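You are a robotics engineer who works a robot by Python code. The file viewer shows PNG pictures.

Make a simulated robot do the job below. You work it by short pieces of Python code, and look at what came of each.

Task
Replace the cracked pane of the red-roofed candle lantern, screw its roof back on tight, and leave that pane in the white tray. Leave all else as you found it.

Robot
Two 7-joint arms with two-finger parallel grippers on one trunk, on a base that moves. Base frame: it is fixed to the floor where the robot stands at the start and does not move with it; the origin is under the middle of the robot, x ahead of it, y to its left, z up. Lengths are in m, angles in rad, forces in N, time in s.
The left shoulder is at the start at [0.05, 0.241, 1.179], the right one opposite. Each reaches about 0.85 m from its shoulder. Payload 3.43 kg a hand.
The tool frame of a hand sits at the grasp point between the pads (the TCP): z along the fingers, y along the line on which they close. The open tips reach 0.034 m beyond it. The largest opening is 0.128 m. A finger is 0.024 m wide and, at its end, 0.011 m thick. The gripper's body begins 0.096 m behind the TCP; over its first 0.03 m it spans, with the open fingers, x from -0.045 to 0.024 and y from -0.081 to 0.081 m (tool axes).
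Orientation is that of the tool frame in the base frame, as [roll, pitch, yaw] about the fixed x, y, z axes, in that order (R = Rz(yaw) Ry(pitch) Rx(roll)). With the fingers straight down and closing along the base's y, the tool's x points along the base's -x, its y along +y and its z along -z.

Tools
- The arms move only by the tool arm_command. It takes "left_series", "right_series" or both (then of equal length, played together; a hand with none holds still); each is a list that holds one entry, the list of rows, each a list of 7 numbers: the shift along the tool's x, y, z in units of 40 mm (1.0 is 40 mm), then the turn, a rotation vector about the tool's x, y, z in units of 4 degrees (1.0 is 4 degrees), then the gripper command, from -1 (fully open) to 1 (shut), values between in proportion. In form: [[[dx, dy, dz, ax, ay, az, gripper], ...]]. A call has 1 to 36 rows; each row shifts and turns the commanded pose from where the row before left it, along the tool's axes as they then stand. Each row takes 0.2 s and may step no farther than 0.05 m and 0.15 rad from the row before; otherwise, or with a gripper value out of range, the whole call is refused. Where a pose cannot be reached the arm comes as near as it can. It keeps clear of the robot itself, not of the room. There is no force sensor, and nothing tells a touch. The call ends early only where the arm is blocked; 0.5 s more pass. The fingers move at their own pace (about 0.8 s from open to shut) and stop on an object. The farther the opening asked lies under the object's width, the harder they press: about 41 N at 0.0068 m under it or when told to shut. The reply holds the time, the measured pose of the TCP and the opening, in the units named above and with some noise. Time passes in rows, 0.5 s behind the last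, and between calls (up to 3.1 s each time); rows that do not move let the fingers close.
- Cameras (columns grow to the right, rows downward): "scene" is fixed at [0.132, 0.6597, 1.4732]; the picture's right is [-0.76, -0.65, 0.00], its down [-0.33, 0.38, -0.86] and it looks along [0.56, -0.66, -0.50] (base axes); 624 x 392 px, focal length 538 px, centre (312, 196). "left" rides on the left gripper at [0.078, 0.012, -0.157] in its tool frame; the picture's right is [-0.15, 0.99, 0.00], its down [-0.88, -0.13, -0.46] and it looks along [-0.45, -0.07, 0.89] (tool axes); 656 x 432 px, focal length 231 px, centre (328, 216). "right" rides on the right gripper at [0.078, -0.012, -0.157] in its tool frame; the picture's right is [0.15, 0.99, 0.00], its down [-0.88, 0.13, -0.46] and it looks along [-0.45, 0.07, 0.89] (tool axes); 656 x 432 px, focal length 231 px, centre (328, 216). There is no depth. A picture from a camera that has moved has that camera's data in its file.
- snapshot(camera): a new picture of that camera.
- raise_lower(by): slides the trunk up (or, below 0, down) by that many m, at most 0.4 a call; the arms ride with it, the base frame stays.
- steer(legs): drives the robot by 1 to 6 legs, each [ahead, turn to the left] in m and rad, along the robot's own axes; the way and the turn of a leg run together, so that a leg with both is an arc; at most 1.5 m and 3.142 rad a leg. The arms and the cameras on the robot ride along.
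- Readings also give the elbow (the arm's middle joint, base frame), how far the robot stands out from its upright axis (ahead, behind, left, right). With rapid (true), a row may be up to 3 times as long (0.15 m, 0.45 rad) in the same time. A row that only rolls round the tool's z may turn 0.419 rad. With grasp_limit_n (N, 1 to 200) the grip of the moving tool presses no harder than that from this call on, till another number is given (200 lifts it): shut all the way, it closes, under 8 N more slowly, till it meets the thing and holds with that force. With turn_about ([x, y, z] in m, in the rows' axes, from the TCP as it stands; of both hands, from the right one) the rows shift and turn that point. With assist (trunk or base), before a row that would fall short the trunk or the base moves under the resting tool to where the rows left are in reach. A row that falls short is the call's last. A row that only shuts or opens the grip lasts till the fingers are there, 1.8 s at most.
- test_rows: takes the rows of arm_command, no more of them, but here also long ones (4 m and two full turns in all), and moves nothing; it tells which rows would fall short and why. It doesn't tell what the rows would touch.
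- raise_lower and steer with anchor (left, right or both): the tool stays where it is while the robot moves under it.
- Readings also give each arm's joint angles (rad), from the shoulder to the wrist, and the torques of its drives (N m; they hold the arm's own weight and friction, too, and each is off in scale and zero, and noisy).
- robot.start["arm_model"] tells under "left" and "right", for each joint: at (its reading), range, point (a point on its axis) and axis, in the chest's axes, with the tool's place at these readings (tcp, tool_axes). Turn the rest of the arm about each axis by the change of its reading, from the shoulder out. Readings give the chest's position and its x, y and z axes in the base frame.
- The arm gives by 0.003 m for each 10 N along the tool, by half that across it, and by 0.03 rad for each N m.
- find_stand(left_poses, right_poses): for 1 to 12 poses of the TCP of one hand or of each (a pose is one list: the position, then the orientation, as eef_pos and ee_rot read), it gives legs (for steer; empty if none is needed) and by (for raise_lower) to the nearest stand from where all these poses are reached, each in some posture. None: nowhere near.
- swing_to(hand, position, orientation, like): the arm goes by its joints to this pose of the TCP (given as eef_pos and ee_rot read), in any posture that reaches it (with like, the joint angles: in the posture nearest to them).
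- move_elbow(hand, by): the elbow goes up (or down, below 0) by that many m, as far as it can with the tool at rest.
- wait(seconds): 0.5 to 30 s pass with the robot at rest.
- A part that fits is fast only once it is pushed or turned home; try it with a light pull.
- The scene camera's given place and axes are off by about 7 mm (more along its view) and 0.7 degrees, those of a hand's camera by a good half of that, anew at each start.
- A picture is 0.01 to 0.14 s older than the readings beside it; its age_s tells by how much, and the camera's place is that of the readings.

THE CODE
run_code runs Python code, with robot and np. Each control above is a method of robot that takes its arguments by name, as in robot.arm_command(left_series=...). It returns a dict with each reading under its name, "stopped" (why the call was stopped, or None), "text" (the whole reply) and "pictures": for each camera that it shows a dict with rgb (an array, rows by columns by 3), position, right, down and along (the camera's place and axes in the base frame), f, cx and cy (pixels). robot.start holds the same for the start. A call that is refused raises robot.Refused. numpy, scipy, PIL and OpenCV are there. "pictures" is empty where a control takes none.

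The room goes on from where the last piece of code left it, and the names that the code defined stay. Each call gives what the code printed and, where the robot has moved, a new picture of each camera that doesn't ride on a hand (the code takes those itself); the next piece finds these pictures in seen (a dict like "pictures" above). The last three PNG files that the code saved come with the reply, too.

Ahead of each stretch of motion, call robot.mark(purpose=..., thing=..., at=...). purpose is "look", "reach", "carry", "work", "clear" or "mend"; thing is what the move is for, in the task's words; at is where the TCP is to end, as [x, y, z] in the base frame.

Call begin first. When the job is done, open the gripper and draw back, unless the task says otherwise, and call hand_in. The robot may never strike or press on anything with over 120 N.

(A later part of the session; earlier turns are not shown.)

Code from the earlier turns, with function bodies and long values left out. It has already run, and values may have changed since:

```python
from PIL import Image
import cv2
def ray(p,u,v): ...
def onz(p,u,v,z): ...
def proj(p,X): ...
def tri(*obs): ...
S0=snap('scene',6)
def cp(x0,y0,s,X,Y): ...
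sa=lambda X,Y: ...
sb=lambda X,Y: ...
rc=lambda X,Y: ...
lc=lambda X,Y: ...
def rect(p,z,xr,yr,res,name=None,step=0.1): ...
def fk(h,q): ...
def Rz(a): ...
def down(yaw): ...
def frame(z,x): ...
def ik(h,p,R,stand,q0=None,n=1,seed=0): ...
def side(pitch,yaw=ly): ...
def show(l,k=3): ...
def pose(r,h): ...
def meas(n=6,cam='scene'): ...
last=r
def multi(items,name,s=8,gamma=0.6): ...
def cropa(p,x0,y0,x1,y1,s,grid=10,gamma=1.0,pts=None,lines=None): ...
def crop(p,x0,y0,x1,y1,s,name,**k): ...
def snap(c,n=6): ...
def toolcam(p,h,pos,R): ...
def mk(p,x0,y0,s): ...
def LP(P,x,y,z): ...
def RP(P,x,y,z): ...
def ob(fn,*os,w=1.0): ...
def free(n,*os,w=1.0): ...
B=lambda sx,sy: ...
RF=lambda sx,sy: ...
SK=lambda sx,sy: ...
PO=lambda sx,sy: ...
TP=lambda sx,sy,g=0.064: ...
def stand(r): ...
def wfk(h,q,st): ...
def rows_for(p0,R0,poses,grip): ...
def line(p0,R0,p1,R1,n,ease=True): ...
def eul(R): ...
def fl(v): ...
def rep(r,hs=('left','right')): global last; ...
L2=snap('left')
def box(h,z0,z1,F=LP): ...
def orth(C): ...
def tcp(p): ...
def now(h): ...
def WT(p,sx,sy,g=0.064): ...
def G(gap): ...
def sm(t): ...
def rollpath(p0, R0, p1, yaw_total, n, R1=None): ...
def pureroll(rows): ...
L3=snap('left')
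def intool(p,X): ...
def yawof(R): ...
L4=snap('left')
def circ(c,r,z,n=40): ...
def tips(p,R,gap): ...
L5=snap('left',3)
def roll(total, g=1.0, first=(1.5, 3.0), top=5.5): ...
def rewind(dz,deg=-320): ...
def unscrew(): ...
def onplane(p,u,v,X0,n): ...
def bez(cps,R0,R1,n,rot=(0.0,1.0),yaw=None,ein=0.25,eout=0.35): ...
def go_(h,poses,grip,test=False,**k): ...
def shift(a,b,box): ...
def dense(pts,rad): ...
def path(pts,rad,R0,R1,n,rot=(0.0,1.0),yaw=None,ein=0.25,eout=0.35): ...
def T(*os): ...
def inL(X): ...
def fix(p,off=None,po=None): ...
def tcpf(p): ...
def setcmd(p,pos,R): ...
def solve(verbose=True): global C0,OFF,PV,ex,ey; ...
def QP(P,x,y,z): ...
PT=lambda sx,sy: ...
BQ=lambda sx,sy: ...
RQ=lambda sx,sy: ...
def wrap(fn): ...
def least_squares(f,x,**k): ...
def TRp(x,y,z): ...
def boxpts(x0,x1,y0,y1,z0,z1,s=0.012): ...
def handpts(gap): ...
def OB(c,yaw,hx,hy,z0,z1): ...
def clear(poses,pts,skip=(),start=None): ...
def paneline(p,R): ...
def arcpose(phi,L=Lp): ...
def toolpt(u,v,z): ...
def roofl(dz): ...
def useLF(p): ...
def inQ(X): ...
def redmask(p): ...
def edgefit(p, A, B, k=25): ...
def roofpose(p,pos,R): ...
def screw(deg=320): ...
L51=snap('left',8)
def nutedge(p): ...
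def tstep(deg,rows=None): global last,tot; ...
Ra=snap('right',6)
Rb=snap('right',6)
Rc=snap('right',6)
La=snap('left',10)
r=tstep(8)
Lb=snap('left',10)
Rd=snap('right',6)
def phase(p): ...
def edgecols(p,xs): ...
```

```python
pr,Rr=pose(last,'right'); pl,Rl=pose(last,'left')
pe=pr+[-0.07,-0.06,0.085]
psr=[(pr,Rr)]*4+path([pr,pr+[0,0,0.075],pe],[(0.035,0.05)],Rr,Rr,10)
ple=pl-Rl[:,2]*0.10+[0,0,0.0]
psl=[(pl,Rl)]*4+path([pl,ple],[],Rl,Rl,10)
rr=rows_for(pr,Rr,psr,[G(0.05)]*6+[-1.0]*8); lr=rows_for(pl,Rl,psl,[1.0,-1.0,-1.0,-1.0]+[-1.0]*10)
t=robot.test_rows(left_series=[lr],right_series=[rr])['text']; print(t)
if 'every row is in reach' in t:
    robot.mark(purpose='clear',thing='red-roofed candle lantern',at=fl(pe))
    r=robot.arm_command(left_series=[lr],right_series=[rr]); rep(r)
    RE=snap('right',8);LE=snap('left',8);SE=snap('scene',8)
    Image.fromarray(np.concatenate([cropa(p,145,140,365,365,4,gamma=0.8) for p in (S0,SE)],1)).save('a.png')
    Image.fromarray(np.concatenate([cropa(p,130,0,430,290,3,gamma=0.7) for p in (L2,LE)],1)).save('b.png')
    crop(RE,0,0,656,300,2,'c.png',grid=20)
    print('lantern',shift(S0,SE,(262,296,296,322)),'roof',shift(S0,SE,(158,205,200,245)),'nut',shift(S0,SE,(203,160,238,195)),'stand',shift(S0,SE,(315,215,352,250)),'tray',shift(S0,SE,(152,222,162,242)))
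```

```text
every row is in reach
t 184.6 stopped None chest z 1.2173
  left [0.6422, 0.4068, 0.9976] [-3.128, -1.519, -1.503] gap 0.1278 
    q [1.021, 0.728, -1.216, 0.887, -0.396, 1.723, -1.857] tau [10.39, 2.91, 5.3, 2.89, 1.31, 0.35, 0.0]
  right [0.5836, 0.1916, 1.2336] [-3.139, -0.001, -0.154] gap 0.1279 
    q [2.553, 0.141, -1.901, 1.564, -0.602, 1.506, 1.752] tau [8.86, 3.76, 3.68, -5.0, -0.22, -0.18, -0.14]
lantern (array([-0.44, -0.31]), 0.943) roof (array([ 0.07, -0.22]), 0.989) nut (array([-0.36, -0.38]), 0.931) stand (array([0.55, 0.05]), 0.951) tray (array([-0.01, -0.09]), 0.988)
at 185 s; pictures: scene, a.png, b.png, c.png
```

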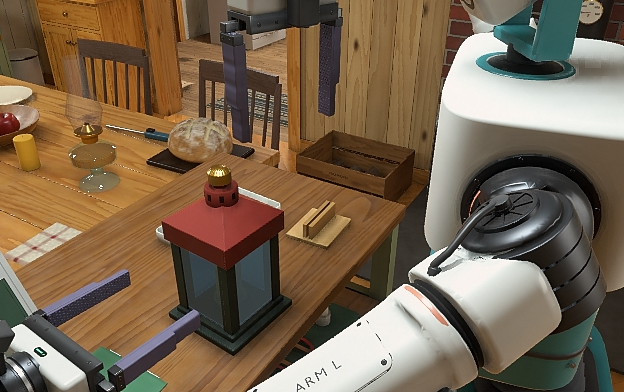

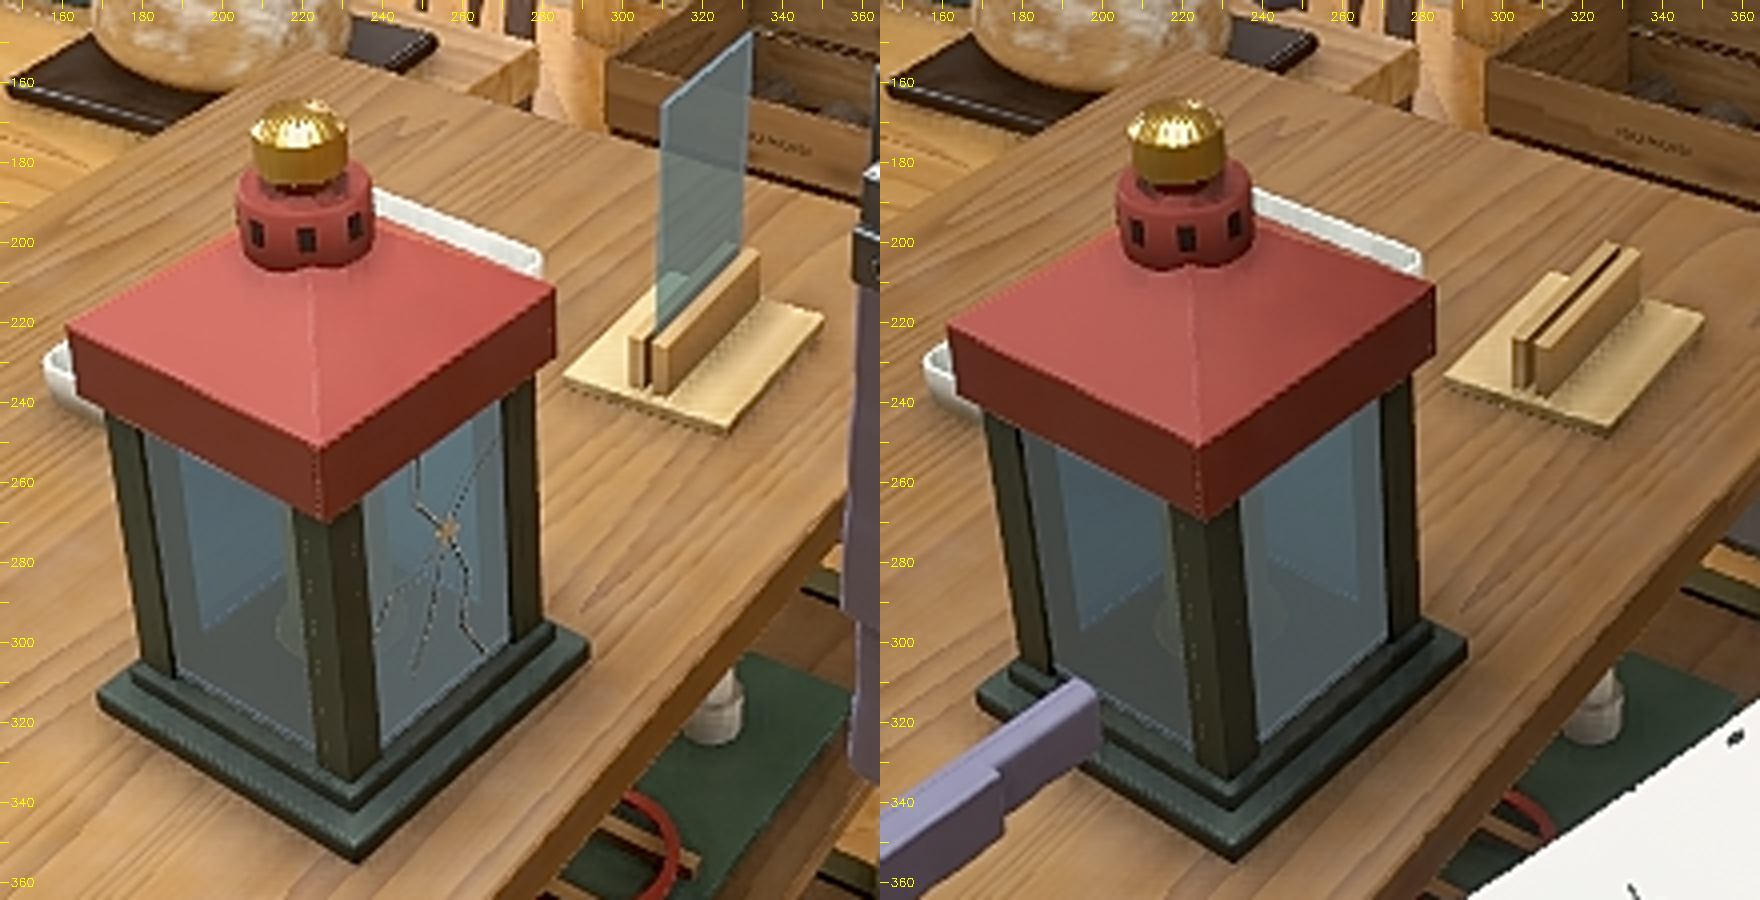

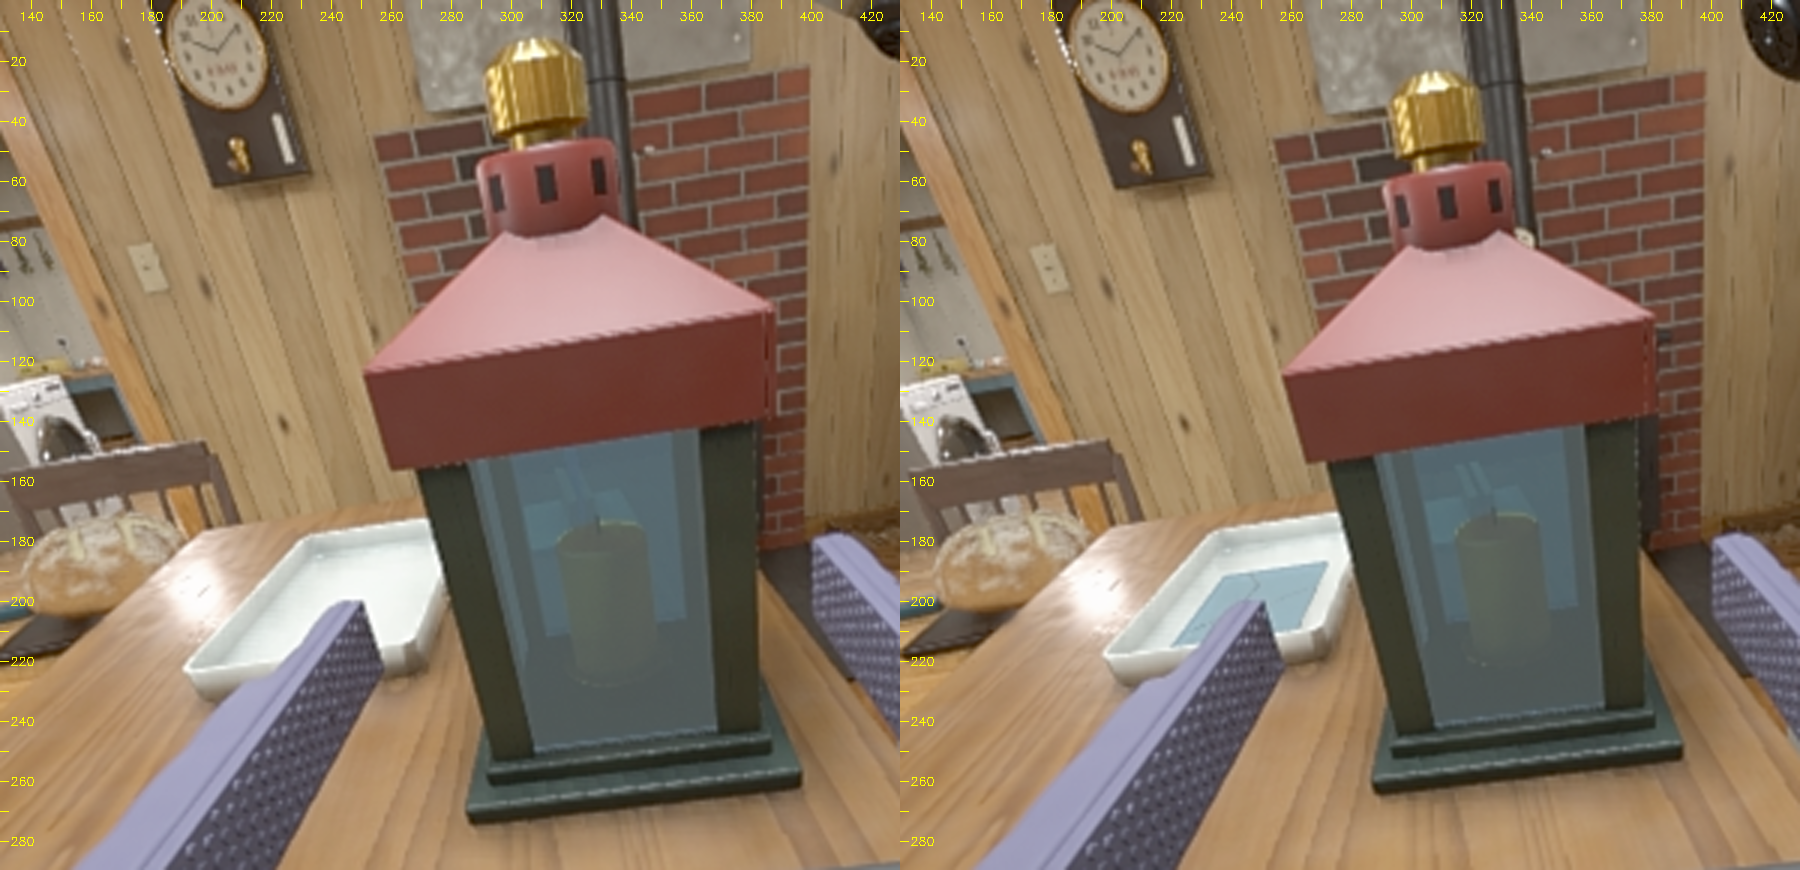

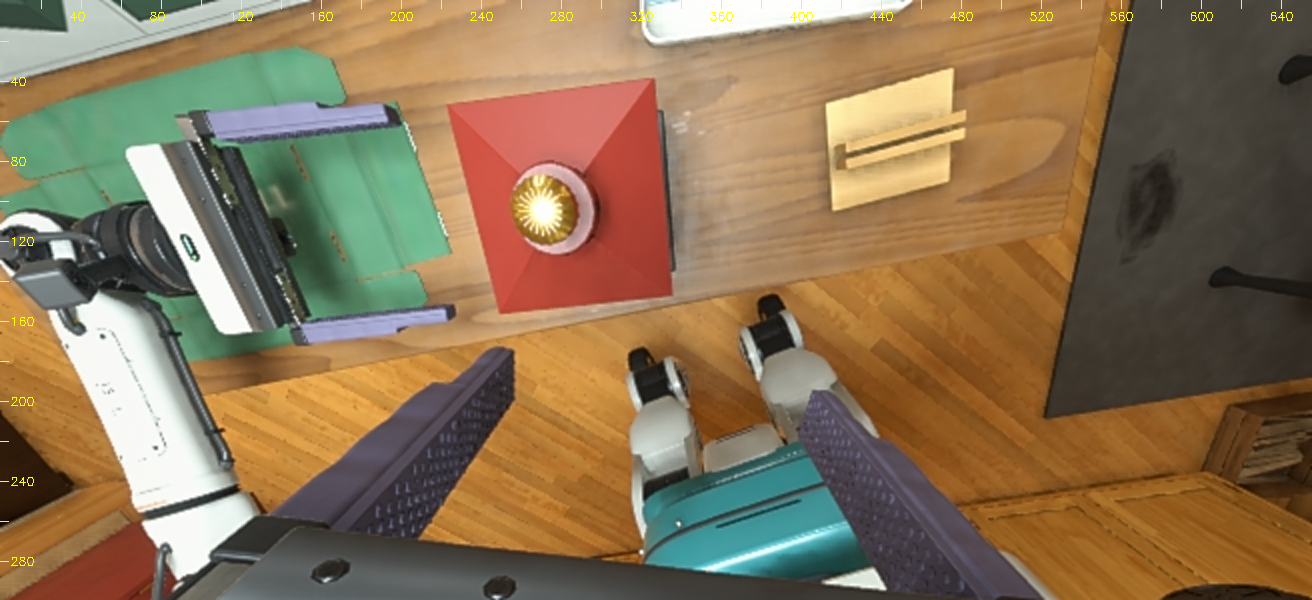

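Request:
hand_in()

```text
Handed in.
```

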